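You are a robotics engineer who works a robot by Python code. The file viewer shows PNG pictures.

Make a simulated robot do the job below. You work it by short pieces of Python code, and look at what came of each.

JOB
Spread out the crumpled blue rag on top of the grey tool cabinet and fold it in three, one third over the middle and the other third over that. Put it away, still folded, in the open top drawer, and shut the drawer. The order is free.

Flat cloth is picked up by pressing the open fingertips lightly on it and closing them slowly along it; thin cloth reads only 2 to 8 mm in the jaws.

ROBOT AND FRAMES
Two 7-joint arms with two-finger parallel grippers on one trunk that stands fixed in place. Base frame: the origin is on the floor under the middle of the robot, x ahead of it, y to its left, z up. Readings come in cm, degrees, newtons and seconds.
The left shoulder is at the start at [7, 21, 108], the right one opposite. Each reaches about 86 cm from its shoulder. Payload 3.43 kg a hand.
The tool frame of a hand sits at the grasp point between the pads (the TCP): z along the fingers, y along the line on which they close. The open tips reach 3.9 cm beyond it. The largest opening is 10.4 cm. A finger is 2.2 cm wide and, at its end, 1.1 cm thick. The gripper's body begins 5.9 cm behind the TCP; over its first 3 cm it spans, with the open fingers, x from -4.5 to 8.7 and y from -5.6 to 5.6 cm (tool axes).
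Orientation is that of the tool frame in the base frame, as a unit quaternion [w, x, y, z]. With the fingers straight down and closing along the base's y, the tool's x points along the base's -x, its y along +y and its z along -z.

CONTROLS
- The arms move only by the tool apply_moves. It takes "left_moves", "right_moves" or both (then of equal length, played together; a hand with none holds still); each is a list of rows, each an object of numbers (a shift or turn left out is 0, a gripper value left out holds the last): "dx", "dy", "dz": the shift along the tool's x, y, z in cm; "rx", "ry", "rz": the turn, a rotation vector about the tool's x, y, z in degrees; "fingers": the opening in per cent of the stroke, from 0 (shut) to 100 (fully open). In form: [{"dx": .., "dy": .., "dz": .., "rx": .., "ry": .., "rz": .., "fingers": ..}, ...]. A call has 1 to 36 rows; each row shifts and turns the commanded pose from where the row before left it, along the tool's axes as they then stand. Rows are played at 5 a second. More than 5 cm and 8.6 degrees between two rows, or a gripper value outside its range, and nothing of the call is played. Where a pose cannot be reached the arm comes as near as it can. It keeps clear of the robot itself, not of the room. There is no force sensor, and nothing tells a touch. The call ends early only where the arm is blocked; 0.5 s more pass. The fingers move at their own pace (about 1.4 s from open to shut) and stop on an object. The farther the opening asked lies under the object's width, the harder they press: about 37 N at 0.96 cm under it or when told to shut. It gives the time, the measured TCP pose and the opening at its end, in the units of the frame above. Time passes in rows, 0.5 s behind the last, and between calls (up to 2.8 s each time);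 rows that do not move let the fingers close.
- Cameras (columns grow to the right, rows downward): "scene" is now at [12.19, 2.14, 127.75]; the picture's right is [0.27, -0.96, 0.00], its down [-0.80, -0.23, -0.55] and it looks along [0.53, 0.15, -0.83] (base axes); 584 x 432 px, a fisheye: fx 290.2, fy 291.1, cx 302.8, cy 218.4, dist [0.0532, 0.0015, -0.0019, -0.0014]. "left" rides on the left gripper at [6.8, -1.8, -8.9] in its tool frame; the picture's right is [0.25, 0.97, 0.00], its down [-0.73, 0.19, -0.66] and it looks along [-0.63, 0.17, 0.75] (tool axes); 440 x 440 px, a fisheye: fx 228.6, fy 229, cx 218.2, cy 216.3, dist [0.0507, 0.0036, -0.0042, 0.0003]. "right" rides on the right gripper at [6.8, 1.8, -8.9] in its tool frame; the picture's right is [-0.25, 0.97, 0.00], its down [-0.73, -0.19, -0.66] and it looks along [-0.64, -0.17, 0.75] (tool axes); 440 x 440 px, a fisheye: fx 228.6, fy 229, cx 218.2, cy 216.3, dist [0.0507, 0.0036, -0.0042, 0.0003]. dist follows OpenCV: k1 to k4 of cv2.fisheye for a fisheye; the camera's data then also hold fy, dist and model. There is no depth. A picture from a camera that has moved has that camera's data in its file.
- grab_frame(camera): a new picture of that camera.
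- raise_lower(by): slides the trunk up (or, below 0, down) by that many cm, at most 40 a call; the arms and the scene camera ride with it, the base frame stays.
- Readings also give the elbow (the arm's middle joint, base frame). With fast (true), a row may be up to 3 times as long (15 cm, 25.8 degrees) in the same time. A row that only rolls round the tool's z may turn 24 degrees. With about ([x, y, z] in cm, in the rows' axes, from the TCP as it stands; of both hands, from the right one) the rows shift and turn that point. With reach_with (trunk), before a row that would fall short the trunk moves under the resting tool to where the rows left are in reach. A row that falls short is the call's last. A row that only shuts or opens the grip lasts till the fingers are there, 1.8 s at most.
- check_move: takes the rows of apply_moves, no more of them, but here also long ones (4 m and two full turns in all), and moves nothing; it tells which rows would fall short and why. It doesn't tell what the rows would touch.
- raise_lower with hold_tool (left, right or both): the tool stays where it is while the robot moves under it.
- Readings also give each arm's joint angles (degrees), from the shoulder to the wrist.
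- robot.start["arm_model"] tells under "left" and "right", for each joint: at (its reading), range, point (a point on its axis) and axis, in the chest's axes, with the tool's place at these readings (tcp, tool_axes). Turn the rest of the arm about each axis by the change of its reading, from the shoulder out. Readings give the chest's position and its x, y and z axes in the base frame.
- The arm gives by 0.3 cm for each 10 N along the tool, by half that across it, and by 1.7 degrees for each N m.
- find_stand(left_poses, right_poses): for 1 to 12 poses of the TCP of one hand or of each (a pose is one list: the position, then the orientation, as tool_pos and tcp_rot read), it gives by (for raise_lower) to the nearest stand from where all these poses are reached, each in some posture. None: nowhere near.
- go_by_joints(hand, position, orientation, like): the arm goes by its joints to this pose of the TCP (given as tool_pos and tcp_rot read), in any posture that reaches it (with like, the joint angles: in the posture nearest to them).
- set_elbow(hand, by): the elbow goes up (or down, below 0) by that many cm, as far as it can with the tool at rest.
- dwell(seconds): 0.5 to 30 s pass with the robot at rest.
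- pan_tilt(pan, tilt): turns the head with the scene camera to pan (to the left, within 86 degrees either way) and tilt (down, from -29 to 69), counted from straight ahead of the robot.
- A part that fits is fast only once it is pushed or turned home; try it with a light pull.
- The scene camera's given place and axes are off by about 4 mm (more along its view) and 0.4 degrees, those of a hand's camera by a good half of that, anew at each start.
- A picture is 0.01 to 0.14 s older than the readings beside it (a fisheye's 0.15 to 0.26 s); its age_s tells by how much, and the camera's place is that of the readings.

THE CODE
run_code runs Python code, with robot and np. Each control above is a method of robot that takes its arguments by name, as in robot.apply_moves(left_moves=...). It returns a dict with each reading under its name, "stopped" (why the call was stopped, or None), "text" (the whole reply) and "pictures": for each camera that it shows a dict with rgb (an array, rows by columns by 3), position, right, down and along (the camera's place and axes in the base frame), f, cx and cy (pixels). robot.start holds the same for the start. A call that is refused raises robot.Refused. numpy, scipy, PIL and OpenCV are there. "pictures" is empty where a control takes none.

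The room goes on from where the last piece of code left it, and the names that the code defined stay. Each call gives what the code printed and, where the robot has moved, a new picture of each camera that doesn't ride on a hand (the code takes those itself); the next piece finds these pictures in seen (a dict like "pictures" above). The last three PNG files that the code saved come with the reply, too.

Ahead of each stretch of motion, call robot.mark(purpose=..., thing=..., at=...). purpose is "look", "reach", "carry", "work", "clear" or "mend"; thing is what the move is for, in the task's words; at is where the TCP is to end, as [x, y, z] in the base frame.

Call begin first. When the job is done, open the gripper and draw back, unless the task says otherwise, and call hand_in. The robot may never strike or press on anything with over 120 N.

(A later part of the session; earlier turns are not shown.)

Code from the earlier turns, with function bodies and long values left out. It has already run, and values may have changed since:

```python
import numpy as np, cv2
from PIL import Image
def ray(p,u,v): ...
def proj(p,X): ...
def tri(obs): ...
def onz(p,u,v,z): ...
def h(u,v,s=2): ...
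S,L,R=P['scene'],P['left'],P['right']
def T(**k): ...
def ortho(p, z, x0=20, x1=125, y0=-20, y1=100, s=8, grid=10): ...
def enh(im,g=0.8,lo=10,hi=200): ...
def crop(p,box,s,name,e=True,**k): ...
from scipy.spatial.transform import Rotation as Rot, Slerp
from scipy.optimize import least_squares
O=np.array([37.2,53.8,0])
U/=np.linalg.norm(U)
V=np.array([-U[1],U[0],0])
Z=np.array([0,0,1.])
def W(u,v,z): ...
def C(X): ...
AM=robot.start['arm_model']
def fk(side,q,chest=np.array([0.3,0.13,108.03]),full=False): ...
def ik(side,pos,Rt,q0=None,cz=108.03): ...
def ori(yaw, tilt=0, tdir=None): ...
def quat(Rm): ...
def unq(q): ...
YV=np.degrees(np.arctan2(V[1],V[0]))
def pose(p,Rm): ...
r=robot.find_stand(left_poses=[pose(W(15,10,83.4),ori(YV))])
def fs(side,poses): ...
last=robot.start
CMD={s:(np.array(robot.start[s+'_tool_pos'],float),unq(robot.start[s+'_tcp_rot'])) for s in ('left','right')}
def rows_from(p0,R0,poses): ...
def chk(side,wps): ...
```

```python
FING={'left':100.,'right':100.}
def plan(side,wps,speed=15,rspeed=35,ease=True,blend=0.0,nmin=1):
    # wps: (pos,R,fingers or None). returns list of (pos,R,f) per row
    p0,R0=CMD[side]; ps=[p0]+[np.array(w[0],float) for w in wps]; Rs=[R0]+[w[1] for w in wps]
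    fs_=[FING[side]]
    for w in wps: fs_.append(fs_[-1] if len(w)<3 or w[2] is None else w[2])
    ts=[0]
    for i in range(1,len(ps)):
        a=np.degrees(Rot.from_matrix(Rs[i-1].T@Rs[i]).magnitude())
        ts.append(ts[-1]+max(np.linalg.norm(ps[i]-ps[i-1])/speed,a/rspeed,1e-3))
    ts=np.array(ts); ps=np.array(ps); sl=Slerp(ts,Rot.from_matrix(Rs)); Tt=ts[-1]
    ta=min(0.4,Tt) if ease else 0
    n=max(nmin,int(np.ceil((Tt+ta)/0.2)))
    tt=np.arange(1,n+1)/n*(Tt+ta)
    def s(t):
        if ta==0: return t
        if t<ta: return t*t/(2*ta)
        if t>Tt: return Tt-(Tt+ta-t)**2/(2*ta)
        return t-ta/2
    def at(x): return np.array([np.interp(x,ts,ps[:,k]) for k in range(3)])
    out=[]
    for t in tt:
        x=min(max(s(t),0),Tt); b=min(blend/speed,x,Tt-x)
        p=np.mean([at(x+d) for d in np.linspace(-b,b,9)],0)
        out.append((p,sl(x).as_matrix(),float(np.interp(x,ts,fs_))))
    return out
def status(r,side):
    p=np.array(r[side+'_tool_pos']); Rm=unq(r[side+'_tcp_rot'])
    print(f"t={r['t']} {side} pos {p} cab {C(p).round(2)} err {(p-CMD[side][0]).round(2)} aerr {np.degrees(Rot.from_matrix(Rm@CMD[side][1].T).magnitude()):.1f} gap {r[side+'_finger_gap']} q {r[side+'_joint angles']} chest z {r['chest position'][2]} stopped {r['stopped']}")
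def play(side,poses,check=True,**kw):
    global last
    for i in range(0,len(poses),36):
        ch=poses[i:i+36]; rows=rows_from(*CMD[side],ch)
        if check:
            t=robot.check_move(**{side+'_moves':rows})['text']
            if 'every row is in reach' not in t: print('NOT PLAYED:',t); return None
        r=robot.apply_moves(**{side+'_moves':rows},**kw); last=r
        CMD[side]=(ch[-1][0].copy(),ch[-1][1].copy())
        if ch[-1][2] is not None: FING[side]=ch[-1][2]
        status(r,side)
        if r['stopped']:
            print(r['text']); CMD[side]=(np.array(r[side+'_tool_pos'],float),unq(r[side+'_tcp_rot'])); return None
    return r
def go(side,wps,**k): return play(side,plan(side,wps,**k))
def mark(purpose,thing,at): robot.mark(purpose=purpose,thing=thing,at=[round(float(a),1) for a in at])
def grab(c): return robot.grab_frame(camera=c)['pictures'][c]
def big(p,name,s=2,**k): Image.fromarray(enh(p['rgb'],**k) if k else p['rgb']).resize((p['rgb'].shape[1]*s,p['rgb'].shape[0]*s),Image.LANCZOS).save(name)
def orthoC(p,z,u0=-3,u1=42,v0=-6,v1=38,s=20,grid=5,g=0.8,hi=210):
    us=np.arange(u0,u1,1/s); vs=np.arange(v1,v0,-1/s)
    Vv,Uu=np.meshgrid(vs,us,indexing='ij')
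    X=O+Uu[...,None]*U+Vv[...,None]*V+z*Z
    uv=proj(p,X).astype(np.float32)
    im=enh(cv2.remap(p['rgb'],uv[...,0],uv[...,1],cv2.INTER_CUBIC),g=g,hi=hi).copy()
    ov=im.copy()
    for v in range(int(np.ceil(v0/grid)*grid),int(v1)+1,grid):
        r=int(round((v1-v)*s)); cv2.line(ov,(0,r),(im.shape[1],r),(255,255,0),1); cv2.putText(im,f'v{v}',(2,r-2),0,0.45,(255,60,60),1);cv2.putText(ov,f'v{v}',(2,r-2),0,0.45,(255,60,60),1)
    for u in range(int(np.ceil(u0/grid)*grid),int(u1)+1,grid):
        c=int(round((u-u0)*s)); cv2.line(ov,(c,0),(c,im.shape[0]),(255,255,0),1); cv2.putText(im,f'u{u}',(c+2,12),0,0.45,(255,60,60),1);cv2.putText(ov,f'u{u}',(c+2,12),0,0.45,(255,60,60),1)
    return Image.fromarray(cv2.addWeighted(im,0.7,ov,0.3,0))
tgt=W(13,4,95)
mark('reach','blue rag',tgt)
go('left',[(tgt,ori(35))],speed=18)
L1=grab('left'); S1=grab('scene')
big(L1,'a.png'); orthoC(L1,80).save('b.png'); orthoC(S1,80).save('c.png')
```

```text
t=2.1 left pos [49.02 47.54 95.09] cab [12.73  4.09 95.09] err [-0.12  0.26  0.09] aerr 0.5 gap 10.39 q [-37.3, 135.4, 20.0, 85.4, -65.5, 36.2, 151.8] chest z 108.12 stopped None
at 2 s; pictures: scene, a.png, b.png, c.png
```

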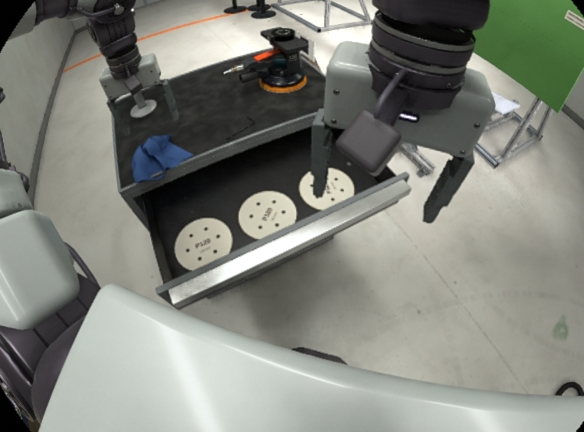

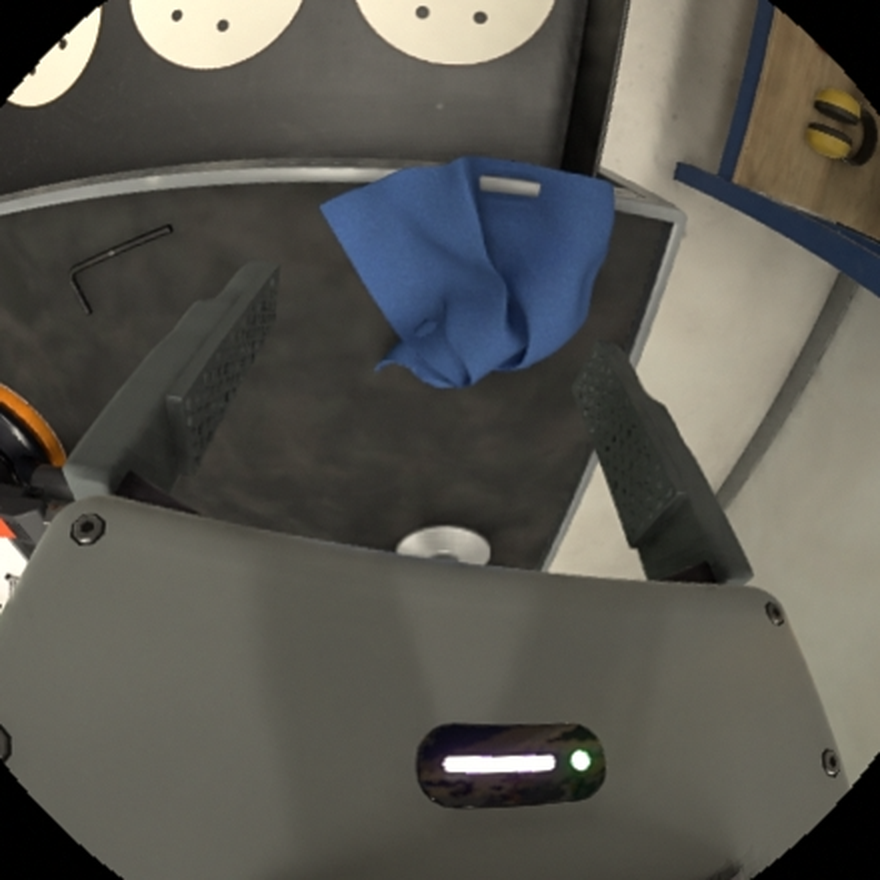

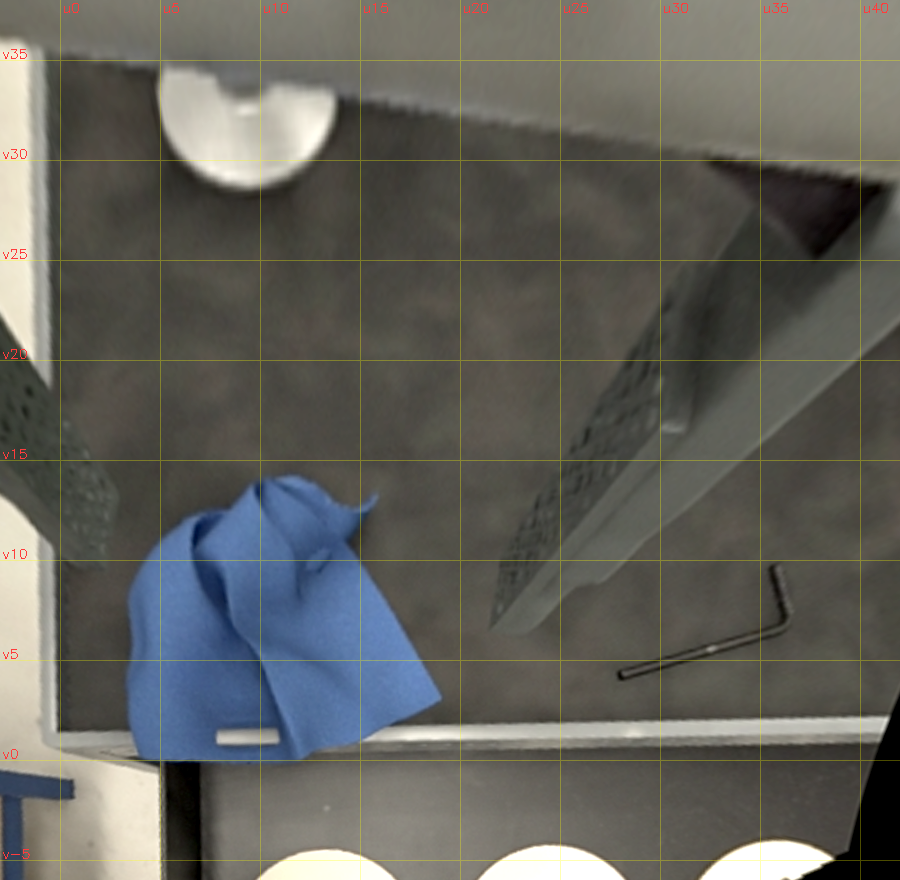

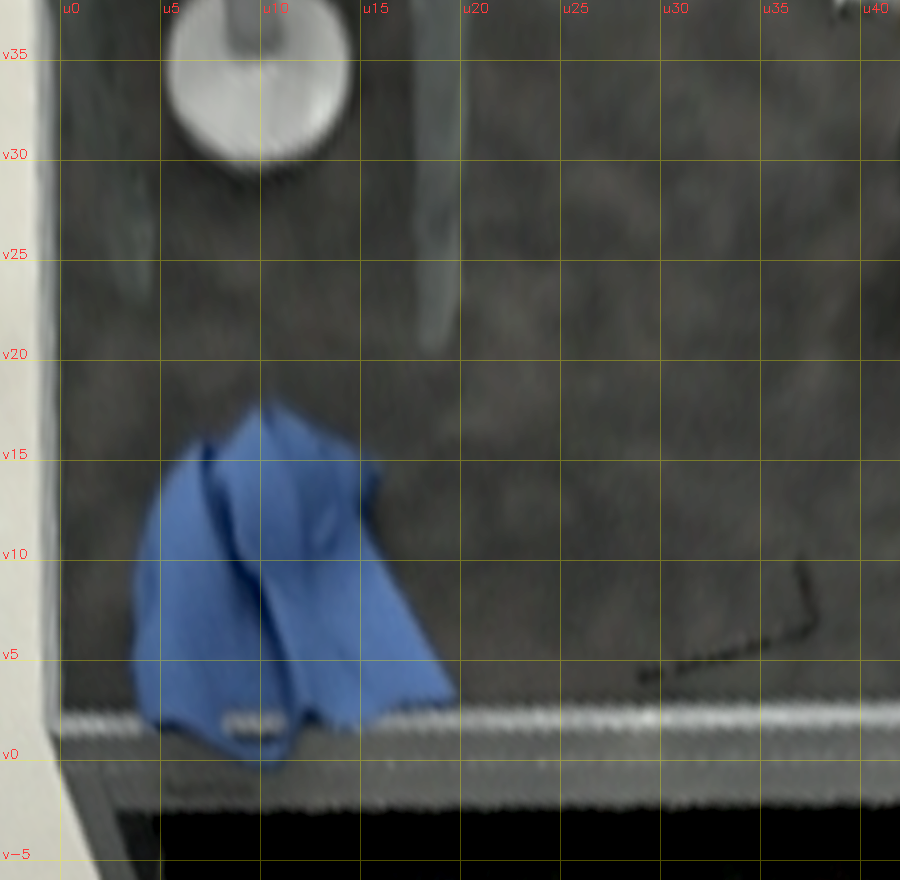

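```python
crop(L1,(150,65,320,205),6,'a.png',hi=170,g=1)
crop(S1,(110,70,190,130),12,'b.png',hi=220,g=0.8)
crop(L,(270,230,350,310),10,'c.png',hi=240,g=0.8)
def TC(*obs):
    X,e=tri(obs); return C(X).round(2),e
print('corner',TC((L1,*h(321,207)),(L,*h(446,379)),(S,*h(388,311))), TC((L1,*h(321,207)),(L,*h(446,379))))
print('allen tip',TC((L1,*h(171,229)),(L,*h(373,424)),(S,*h(453,278))),TC((L1,*h(171,229)),(L,*h(373,424))))
print('allen elbow',TC((L1,*h(72,272)),(L,*h(322,466)),(S,*h(510,243))),TC((L1,*h(72,272)),(L,*h(322,466))))
print('tip2',TC((L1,*h(376,371)),(L,215+44.5-.5,138+82.5-.5),(S,122+602/12-.5,122+158/12-.5)))
print('rim corner',TC((L1,*h(684,213)),(L,*h(638,272)),(S,*h(241,381))))
```

```text
corner (array([19.41,  3.37, 79.02]), [0.23, 0.35, 0.5]) (array([19.46,  3.63, 78.01]), [0.04, 0.04])
allen tip (array([28.73,  4.59, 79.05]), [0.21, 0.39, 0.53]) (array([29.18,  4.95, 77.83]), [0.03, 0.03])
allen elbow (array([37.76,  7.21, 78.85]), [0.39, 0.59, 0.84]) (array([38.99,  7.91, 76.9 ]), [0.05, 0.05])
tip2 (array([15.92, 12.63, 80.83]), [0.28, 0.39, 0.45])
rim corner (array([-0.15,  0.49, 80.76]), [0.14, 0.45, 0.38])
at 2 s; pictures: a.png, b.png, c.png
```

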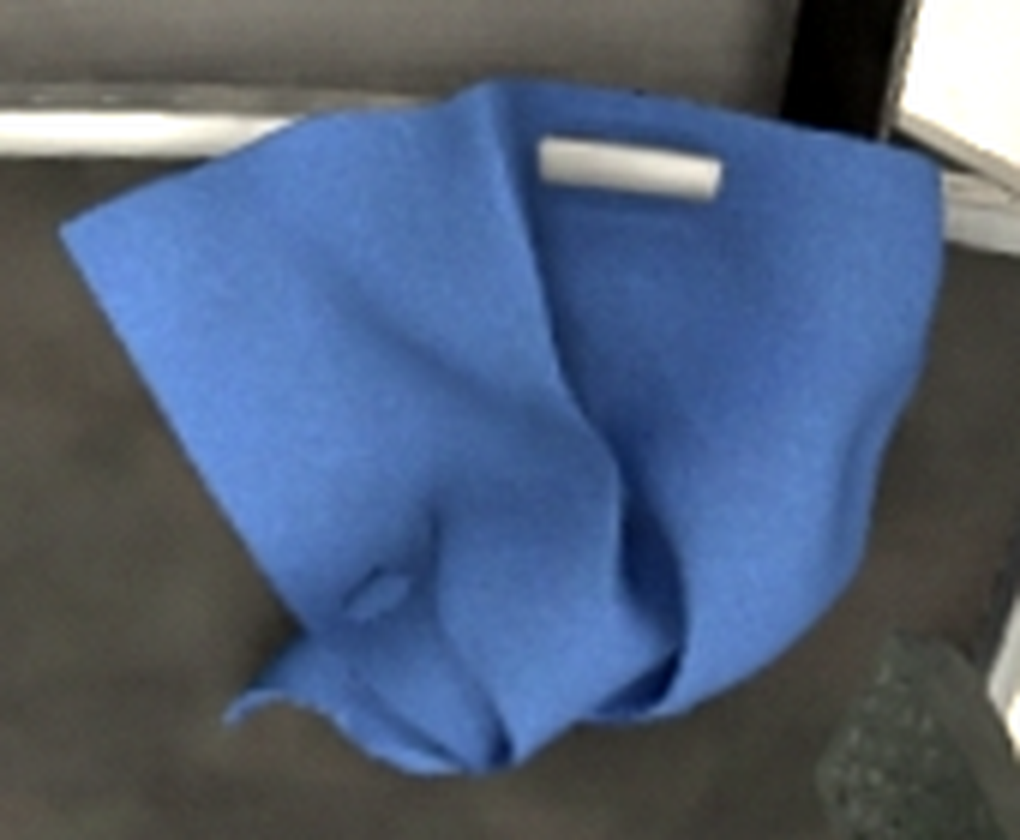

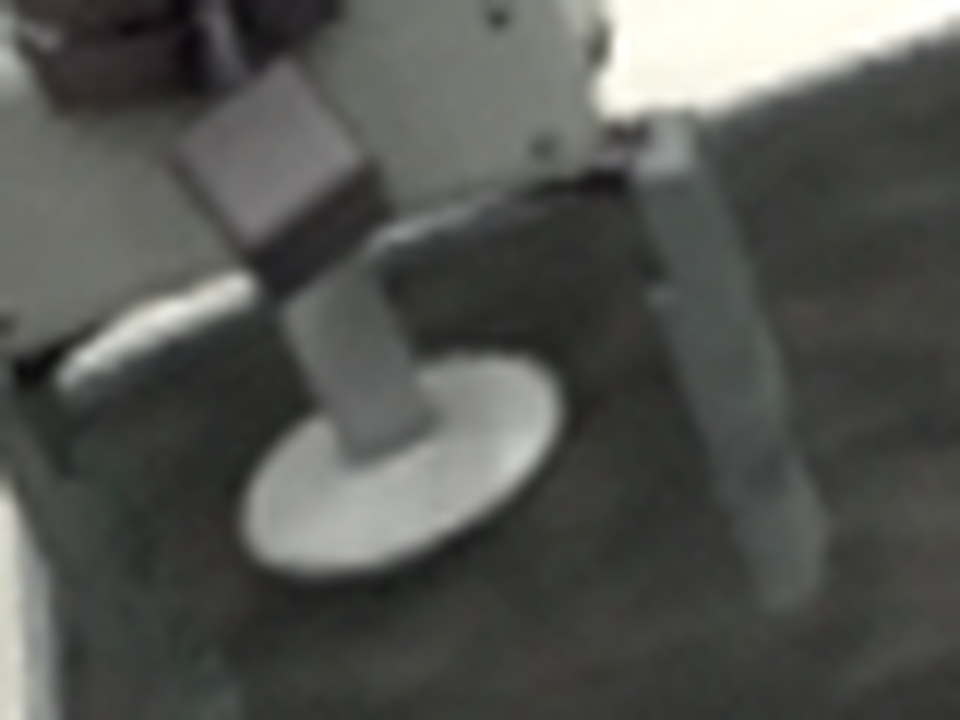

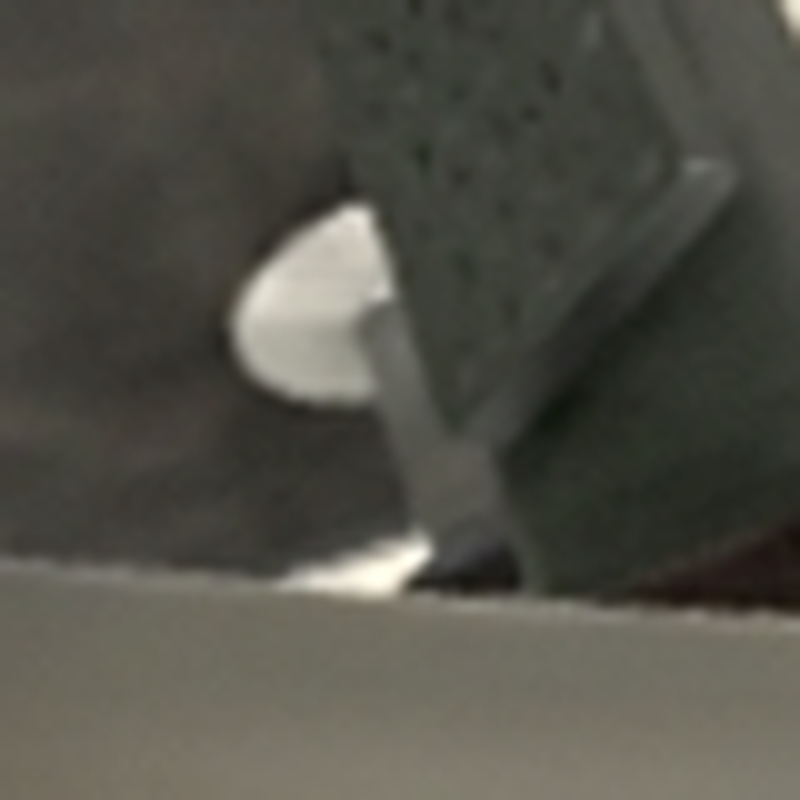

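```python
tgt=W(16.3,4.5,86.5)
mark('reach','blue rag',W(16.3,4.5,83))
go('left',[(tgt,ori(27),42)],speed=10)
L2=grab('left')
big(L2,'a.png'); orthoC(L2,79.3,u0=0,u1=40,v0=-4,v1=20,s=24).save('b.png')
print(L2['position'])
```

```text
t=4.5 left pos [51.63 45.26 86.46] cab [16.19  4.37 86.46] err [-0.17 -0.01 -0.04] aerr 0.1 gap 4.41 q [-50.3, 135.8, 23.4, 85.3, -55.5, 29.7, 151.2] chest z 108.12 stopped None
[46.41 40.6  95.41]
at 5 s; pictures: scene, a.png, b.png
```

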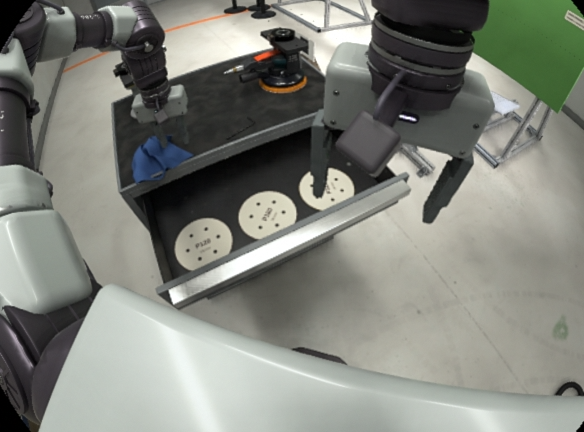

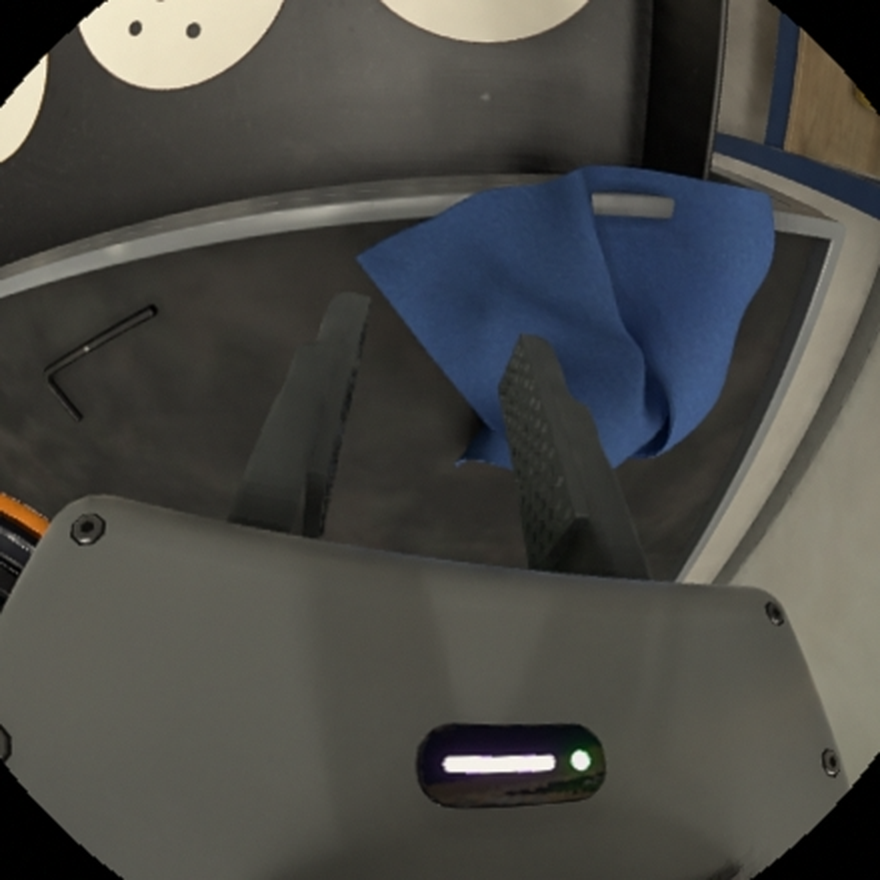

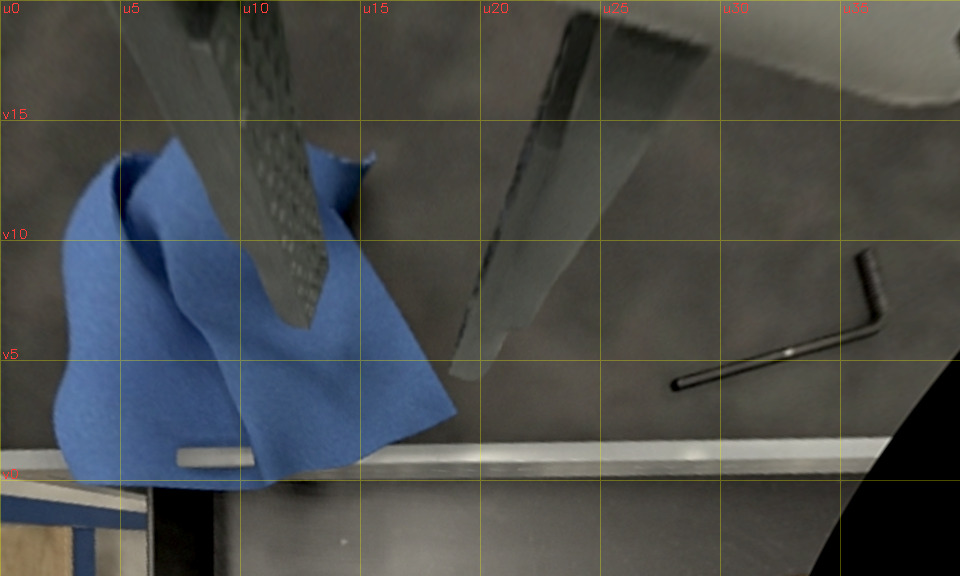

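```python
print('corner',TC((L1,*h(321,207)),(L2,*h(357,258))),TC((L,*h(446,379)),(L2,*h(357,258))),TC((S,*h(388,311)),(L2,*h(357,258))))
print('allen tip',TC((L1,*h(170,229)),(L2,*h(154,311))),TC((L,*h(373,424)),(L2,*h(154,311))))
print('allen elbow',TC((L1,*h(72,272)),(L2,*h(48,374))),TC((L,*h(322,466)),(L2,*h(48,374))))
print('rim inner corner',TC((L1,*h(675,222)),(L2,*h(833,238))))
print('bar ends',TC((L1,*h(480,183)),(L2,*h(593,205))),TC((L1,*h(540,190)),(L2,*h(674,208))))
def patch(p,z,u0,u1,v0,v1,s=8):
    Vv,Uu=np.meshgrid(np.arange(v1,v0,-1/s),np.arange(u0,u1,1/s),indexing='ij')
    uv=proj(p,O+Uu[...,None]*U+Vv[...,None]*V+z*Z).astype(np.float32)
    g=cv2.remap(p['rgb'].astype(np.float32).mean(2),uv[...,0],uv[...,1],cv2.INTER_LINEAR)
    g=cv2.GaussianBlur(g,(0,0),1.5)-cv2.GaussianBlur(g,(0,0),10); return (g-g.mean())/g.std()
for nm,A in (('L1',L1),('L',L)):
  print(nm,[(z,round(float((patch(A,z,27,39,2.5,11)*patch(L2,z,27,39,2.5,11)).mean()),2)) for z in np.arange(77.5,81,0.25)])
# fingertip check
Rm=unq(last['left_tcp_rot']); pp=np.array(last['left_tool_pos']); g=last['left_finger_gap']/2
im=cv2.resize(enh(L2['rgb'],hi=140),None,fx=5,fy=5,interpolation=cv2.INTER_CUBIC)
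for sy in (-1,1):
  for x in (-1.1,1.1):
    for y in (g,g+1.1):
        uv=proj(L2,pp+Rm@np.array([x,sy*y,3.9])); cv2.circle(im,tuple(((uv+.5)*5).astype(int)),3,(255,0,0),-1)
Image.fromarray(im[550:1200,700:1550]).save('a.png')
```

```text
corner (array([19.85,  4.23, 75.41]), [0.14, 0.14]) (array([19.  ,  2.79, 79.43]), [0.05, 0.05]) (array([19.37,  2.88, 79.64]), [0.46, 0.46])
allen tip (array([30.14,  5.26, 76.52]), [0.1, 0.1]) (array([28.56,  4.3 , 78.76]), [0.05, 0.05])
allen elbow (array([38.42,  7.5 , 77.66]), [0.15, 0.15]) (array([38.08,  7.16, 77.96]), [0.03, 0.03])
rim inner corner (array([-0.35,  1.22, 79.86]), [0.17, 0.17])
bar ends (array([10.88,  1.  , 80.35]), [0.19, 0.19]) (array([ 7.75,  0.96, 80.09]), [0.19, 0.19])
L1 [(np.float64(77.5), 0.65), (np.float64(77.75), 0.71), (np.float64(78.0), 0.72), (np.float64(78.25), 0.7), (np.float64(78.5), 0.64), (np.float64(78.75), 0.55), (np.float64(79.0), 0.46), (np.float64(79.25), 0.38), (np.float64(79.5), 0.31), (np.float64(79.75), 0.26), (np.float64(80.0), 0.2), (np.float64(80.25), 0.15), (np.float64(80.5), 0.11), (np.float64(80.75), 0.09)]
L [(np.float64(77.5), 0.07), (np.float64(77.75), 0.24), (np.float64(78.0), 0.51), (np.float64(78.25), 0.76), (np.float64(78.5), 0.8), (np.float64(78.75), 0.72), (np.float64(79.0), 0.61), (np.float64(79.25), 0.49), (np.float64(79.5), 0.39), (np.float64(79.75), 0.29), (np.float64(80.0), 0.19), (np.float64(80.25), 0.11), (np.float64(80.5), 0.04), (np.float64(80.75), -0.02)]
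at 5 s; pictures: a.png
```

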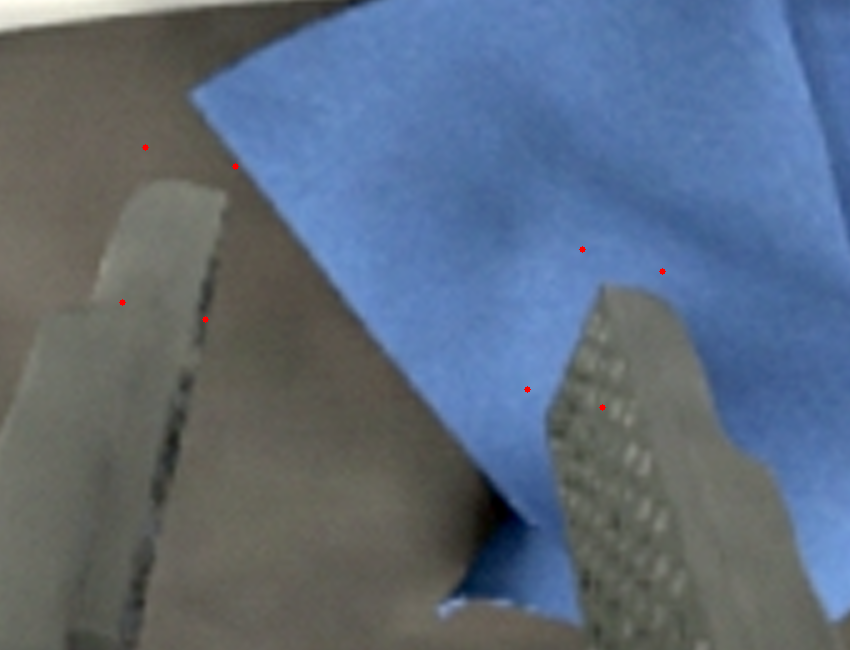

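```python
go('left',[(W(16.4,4.1,82.7),ori(27),42)],speed=4)
L3=grab('left'); big(L3,'a.png',hi=170)
```

```text
t=6.2 left pos [51.28 44.84 82.8 ] cab [16.24  3.83 82.8 ] err [-0.3  -0.08  0.1 ] aerr 0.3 gap 4.41 q [-54.8, 134.6, 24.5, 86.8, -52.4, 25.6, 153.2] chest z 108.12 stopped None
at 6 s; pictures: scene, a.png
```

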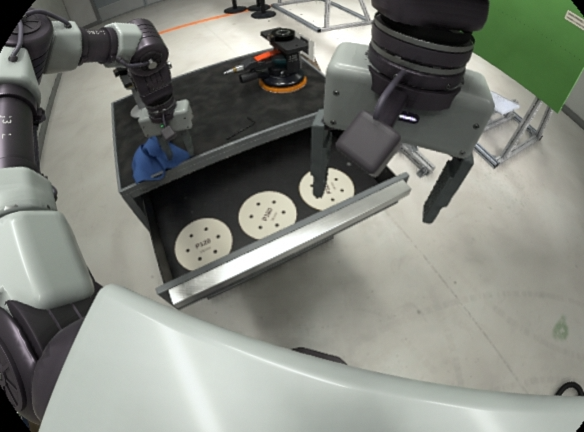

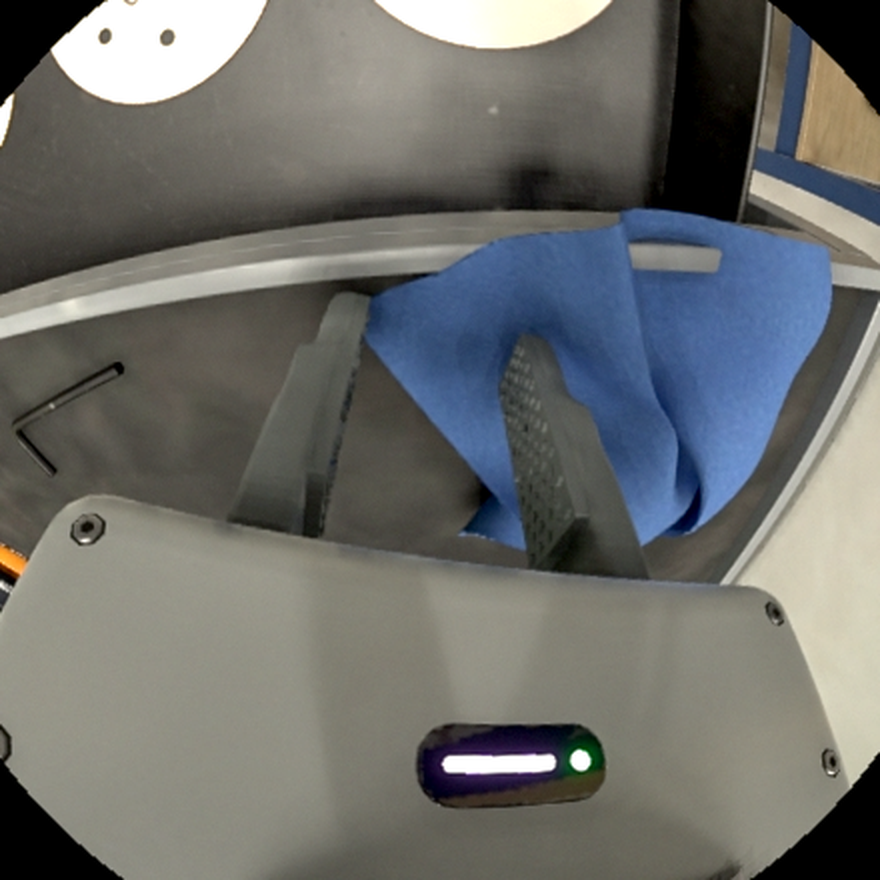

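```python
go('left',[(W(16.4,4.1,82.3),ori(27),42)],speed=3,ease=False)
L4=grab('left'); big(L4,'a.png',hi=170)
```

```text
t=6.9 left pos [51.43 44.92 82.53] cab [16.29  3.99 82.53] err [-0.15  0.    0.23] aerr 0.3 gap 4.41 q [-55.4, 134.7, 24.6, 86.4, -52.0, 25.6, 153.2] chest z 108.12 stopped None
at 7 s; pictures: scene, a.png
```

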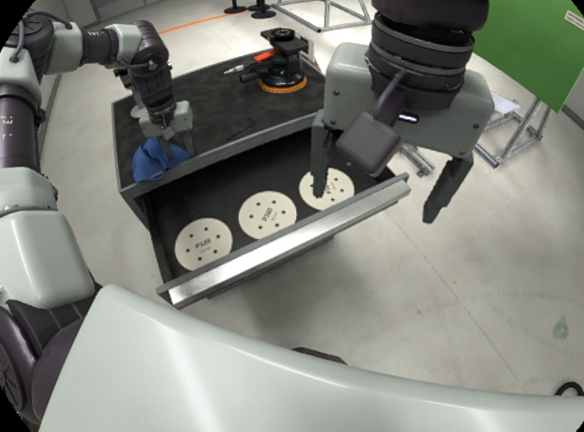

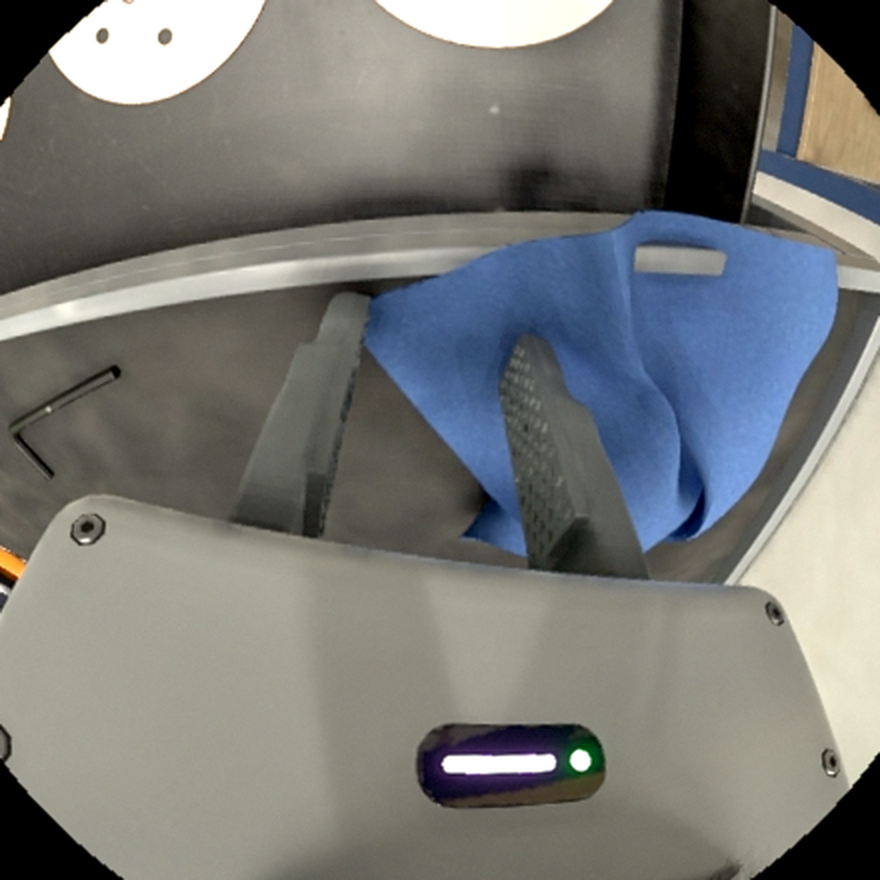

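```python
ZM=78.5
def pinch(side,p,Rm,n=8):
    f0=FING[side]; p0=CMD[side][0]
    poses=[(p0+(p-p0)*min(1,(i+1)/2),Rm,f0*(1-(i+1)/n)) for i in range(n)]+[(p,Rm,0.)]*2
    return play(side,poses)
pinch('left',W(16.4,4.1,82.15),ori(27))
L5=grab('left'); big(L5,'a.png',hi=170)
```

```text
t=10.7 left pos [51.48 44.98 82.23] cab [16.28  4.07 82.23] err [-0.1   0.06  0.08] aerr 0.3 gap 0.02 q [-55.8, 134.9, 24.5, 86.1, -51.9, 25.6, 153.1] chest z 108.12 stopped None
at 11 s; pictures: scene, a.png
```

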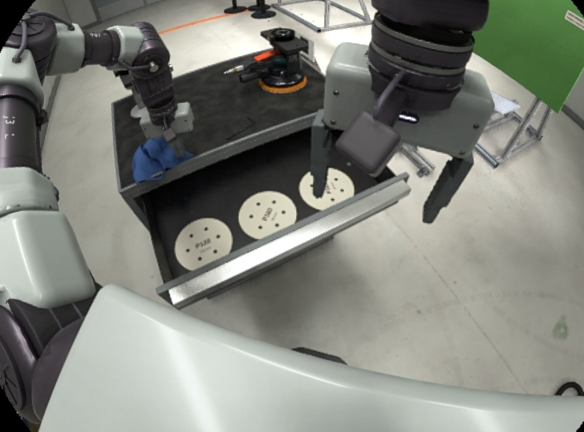

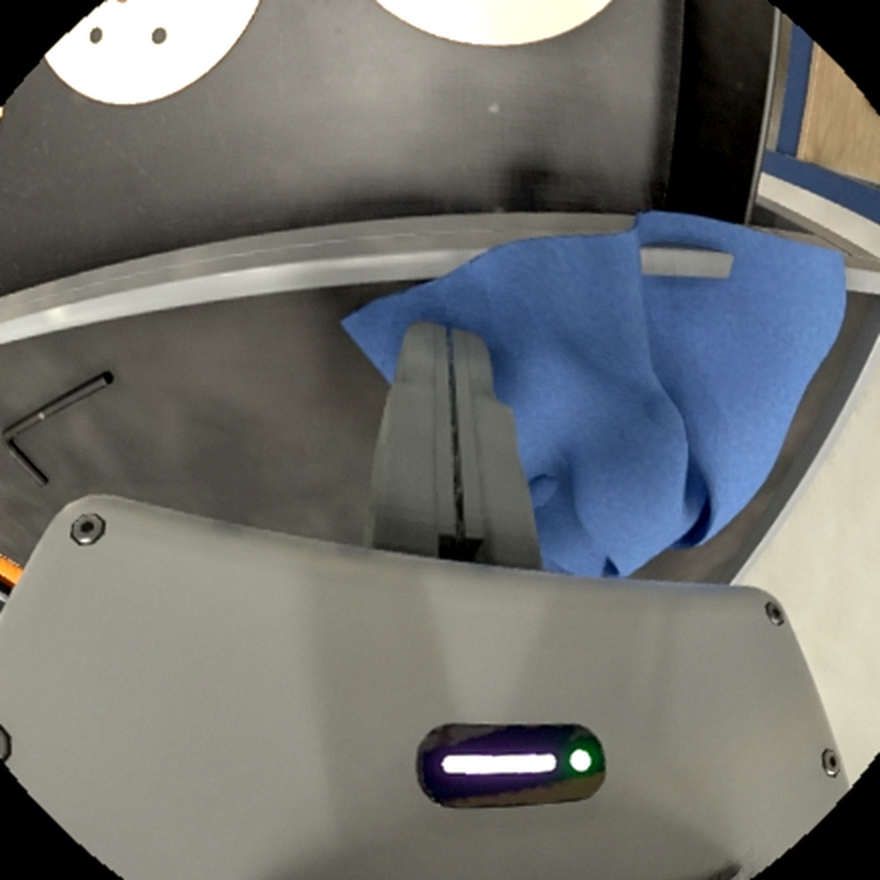

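```python
for nm,A,B in (('L1-L5',L1,L5),('L-L5',L,L5),('L2-L5',L2,L5),('L-L3',L,L3),('L1-L3',L1,L3)):
  zs=np.arange(76.5,80,0.1)
  c=[float((patch(A,z,26,39,2.5,11)*patch(B,z,26,39,2.5,11)).mean()) for z in zs]
  print(nm,zs[np.argmax(c)].round(2),round(max(c),2))
print('allen tip',TC((L1,*h(170,229)),(L2,*h(154,311)),(L,*h(373,424)),(L3,*h(120,369)),(L5,*h(109,377))))
print('allen elbow',TC((L1,*h(72,272)),(L2,*h(48,374)),(L,*h(322,466)),(L3,*h(15,428)),(L5,*h(7,438))))
print('corner',TC((L1,*h(321,207)),(L2,*h(357,258)),(L,*h(446,379)),(L5,*h(341,322))))
r=robot.grab_frame(camera='left'); print(r['text'])
```

```text
L1-L5 78.5 0.51
L-L5 76.8 0.6
L2-L5 78.7 0.42
L-L3 76.7 0.54
L1-L3 78.3 0.52
allen tip (array([28.93,  4.65, 78.31]), [0.15, 0.19, 0.06, 0.04, 0.04])
allen elbow (array([37.83,  7.21, 78.29]), [0.19, 0.17, 0.26, 0.11, 0.2])
corner (array([19.26,  3.36, 78.41]), [0.18, 0.22, 0.11, 0.08])
taken
at 11 s; pictures: none, as the robot has not moved
```

```python
mark('mend','blue rag',W(16.3,4.3,81.6))
poses=plan('left',[(W(16.3,4.3,83.2),ori(27),0)],speed=5,ease=False)
poses+=[(W(16.3,4.3,83.2),ori(27),f) for f in (15,30,42,42)]
poses+=[(W(16.3,4.3,z),ori(27),42) for z in (82.7,82.2,81.8,81.5)]
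play('left',poses)
L6=grab('left'); big(L6,'a.png',hi=170)
```

```text
t=14.0 left pos [51.47 45.14 82.01] cab [16.16  4.17 82.01] err [-0.19  0.01  0.51] aerr 0.4 gap 4.36 q [-56.3, 134.5, 24.6, 85.8, -51.3, 25.2, 152.8] chest z 108.14 stopped None
at 14 s; pictures: scene, a.png
```

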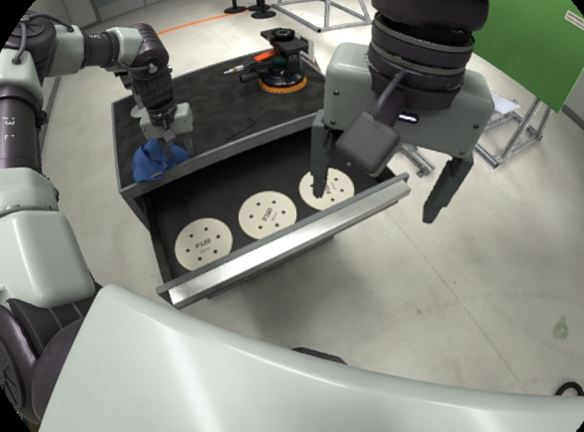

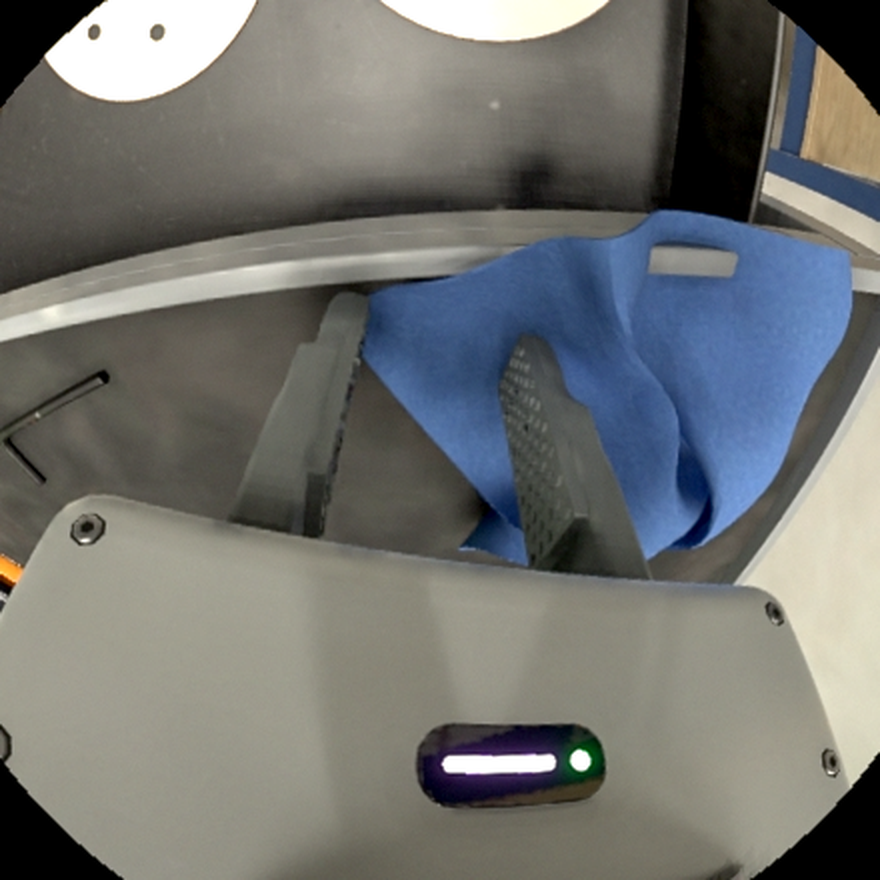

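```python
ZM=78.1
mark('reach','blue rag',W(16.3,4.3,81.65))
pinch('left',W(16.3,4.3,81.65),ori(27))
L7=grab('left'); big(L7,'a.png',hi=170)
```

```text
t=26.4 left pos [51.67 45.01 81.68] cab [16.39  4.23 81.68] err [ 0.01 -0.12  0.03] aerr 0.0 gap 0.02 q [-56.5, 134.7, 24.6, 85.7, -51.4, 25.4, 152.9] chest z 108.01 stopped None
at 26 s; pictures: scene, a.png
```

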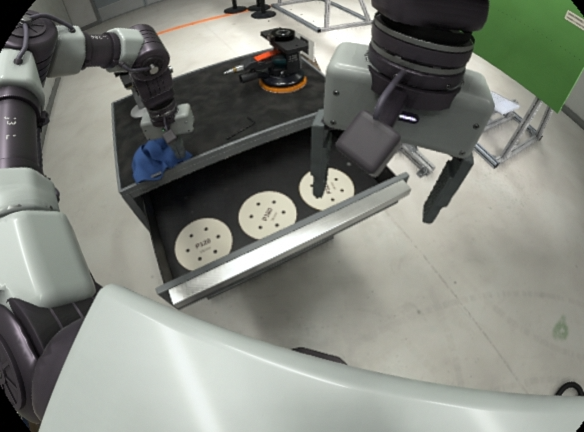

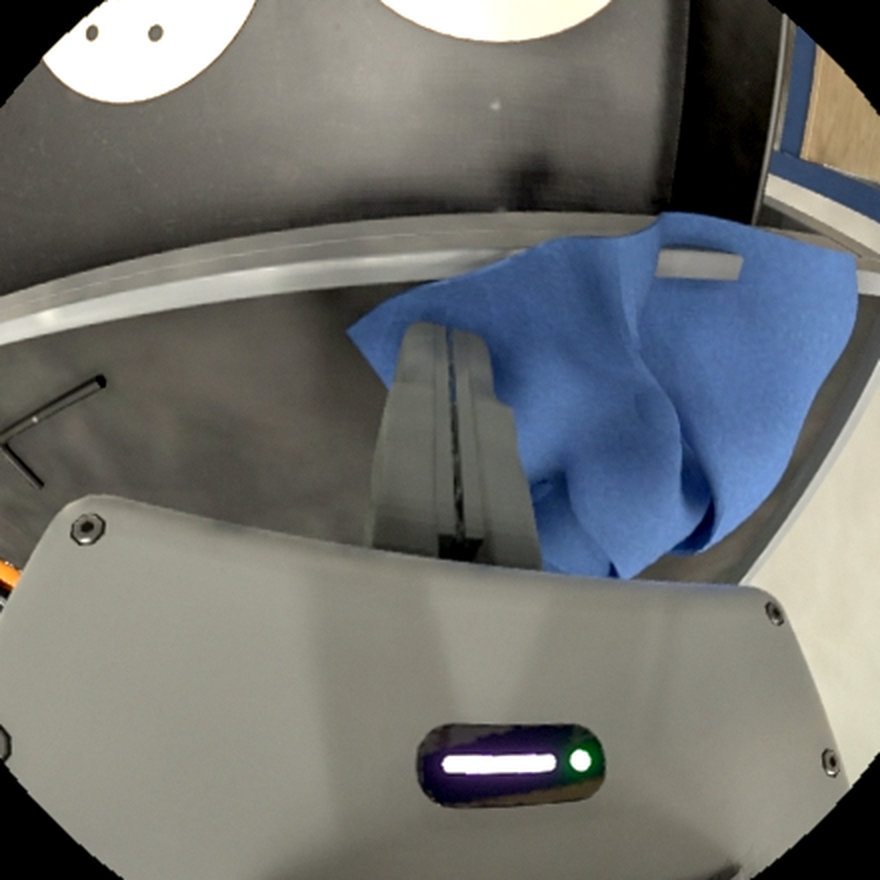

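```python
print(last['text'])
camT=dict(L7); 
Rm=unq(last['left_tcp_rot']); pp=np.array(last['left_tool_pos'])
for k in ('right','down','along'): camT[k]=Rm.T@L7[k]
camT['position']=Rm.T@(L7['position']-pp); print({k:np.round(camT[k],3) for k in ('position','right','down','along')})
def sh(g): c=dict(camT); c['position']=camT['position']+np.array([0,g/2,0]); return c
print('tip corner in tool',tri([(sh(10.39),*h(280,266)),(sh(4.41),*h(370,299)),(sh(0.02),*h(446,326))]))
crop(L7,(150,120,290,230),7,'a.png',hi=150,g=1)
crop(L6,(150,120,290,230),7,'b.png',hi=150,g=1)
S7=grab('scene'); crop(S7,(122,112,212,192),11,'c.png',hi=170,g=1)
print('corner',TC((L1,*h(321,207)),(L2,*h(357,258)),(L,*h(446,379)),(L7,*h(346,331))))
```

```text
t: 26.4
left_tool_pos: [51.67, 45.01, 81.68]
left_tcp_rot: [0.0, -0.233, 0.972, 0.0]
left_finger_gap: 0.02
left_joint angles: [-56.5, 134.7, 24.6, 85.7, -51.4, 25.4, 152.9]
left_elbow: [29.94, 45.27, 120.37]
right_tool_pos: [30.94, 0.36, 107.89]
right_tcp_rot: [-0.001, -0.001, 1.0, 0.0]
right_finger_gap: 10.39
right_joint angles: [140.0, 11.0, -85.6, 120.1, -71.6, 48.3, -150.6]
right_elbow: [29.5, -24.85, 135.33]
left joints allow a turn about the tool's z of: [330.0, -20.0]
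trunk travel left (down, up): [-57.5, 36.5]
chest position: [0.44, 0.14, 108.01]
chest axes: [[1.0, 0.0, -0.0035], [0.0, 1.0, -0.0017], [0.0035, 0.0017, 1.0]]
head pan, tilt: [15.9, 56.4]
{'position': array([ 6.886, -1.759, -9.13 ]), 'right': array([ 0.254,  0.967, -0.003]), 'down': array([-0.73 ,  0.189, -0.657]), 'along': array([-0.635,  0.169,  0.754])}
tip corner in tool (array([1.17, 0.13, 3.02]), [0.4, 0.13, 0.34])
corner (array([19.16,  3.29, 78.72]), [0.18, 0.23, 0.15, 0.22])
at 26 s; pictures: a.png, b.png, c.png
```

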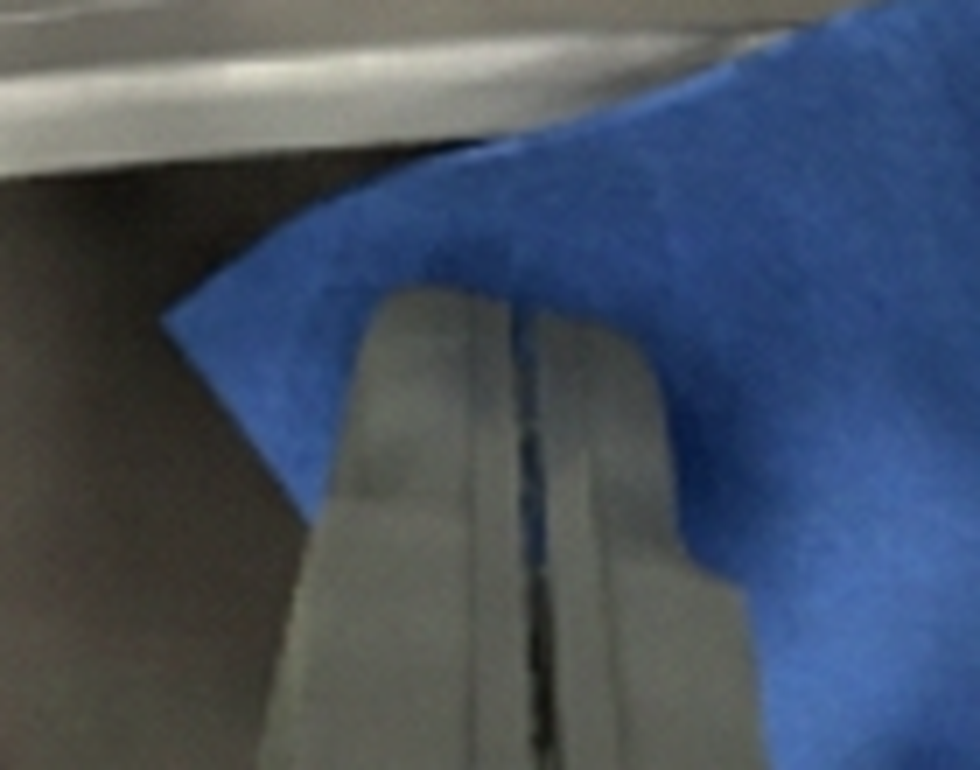

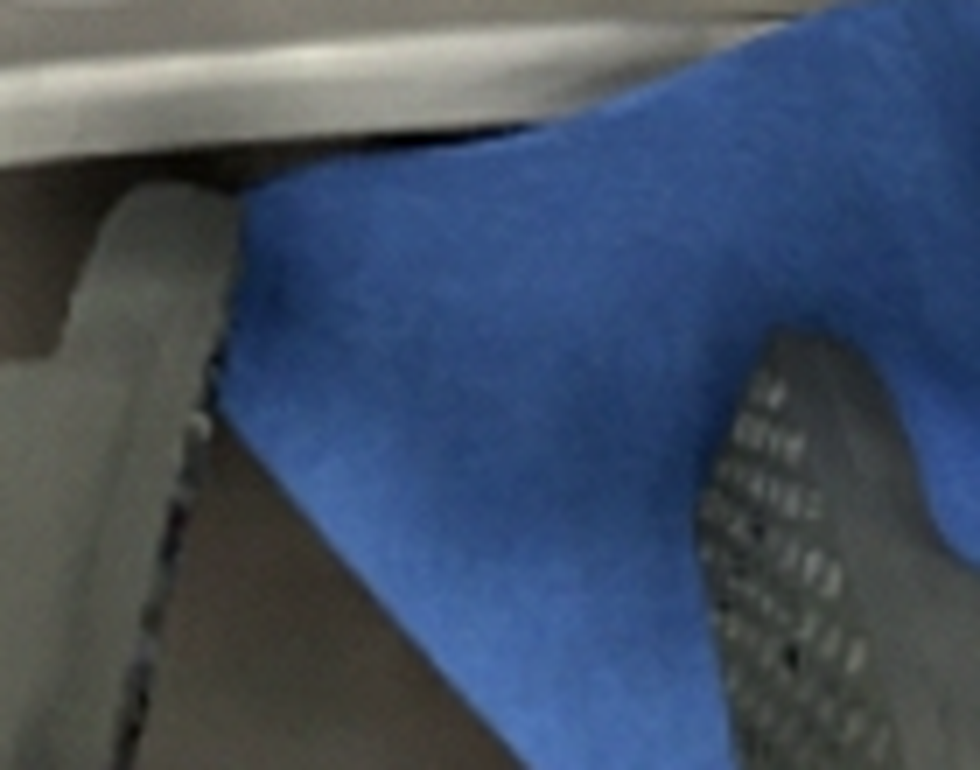

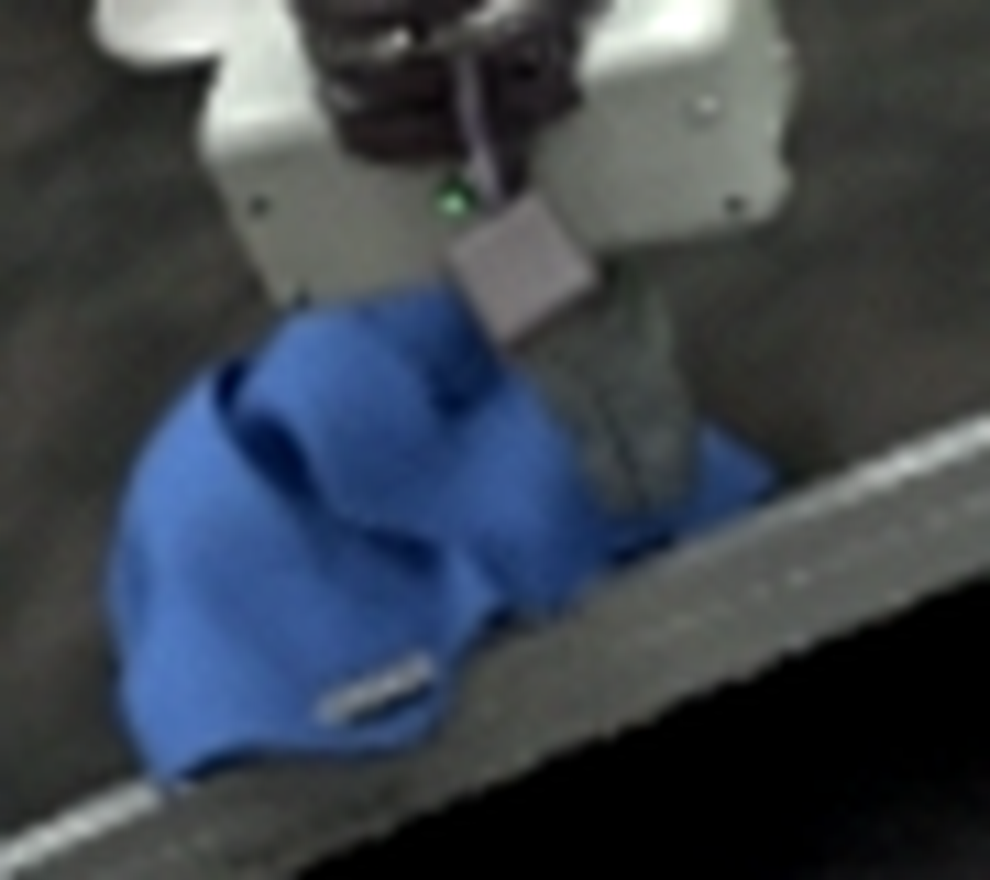

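```python
for g,a,b in ((10.39,(280,266),(600,343)),(4.41,(370,299),(521,334)),(0.02,(446,326),(452,328))):
    out=[]
    for uv in (a,b):
        o,d=ray(camT,*h(*uv)); out.append((o+d*(1.1-o[0])/d[0]).round(2))
    print(g,out, 'width ratio',g/(out[1][1]-out[0][1]))
ims=[Image.fromarray(enh(p['rgb'],hi=150)).crop((100,110,330,300)).resize((920,760),Image.LANCZOS) for p in (L1,L6,L7)]
ims[0].save('a.png')
```

```text
10.39 [array([ 1.1 , -5.21,  4.15]), array([1.1 , 5.56, 4.09])] width ratio 0.9647168059424328
4.41 [array([ 1.1 , -2.2 ,  3.05]), array([1.1 , 2.44, 3.1 ])] width ratio 0.9504310344827586
0.02 [array([1.1 , 0.06, 2.41]), array([1.1 , 0.23, 2.38])] width ratio 0.11764705882352941
at 26 s; pictures: a.png
```

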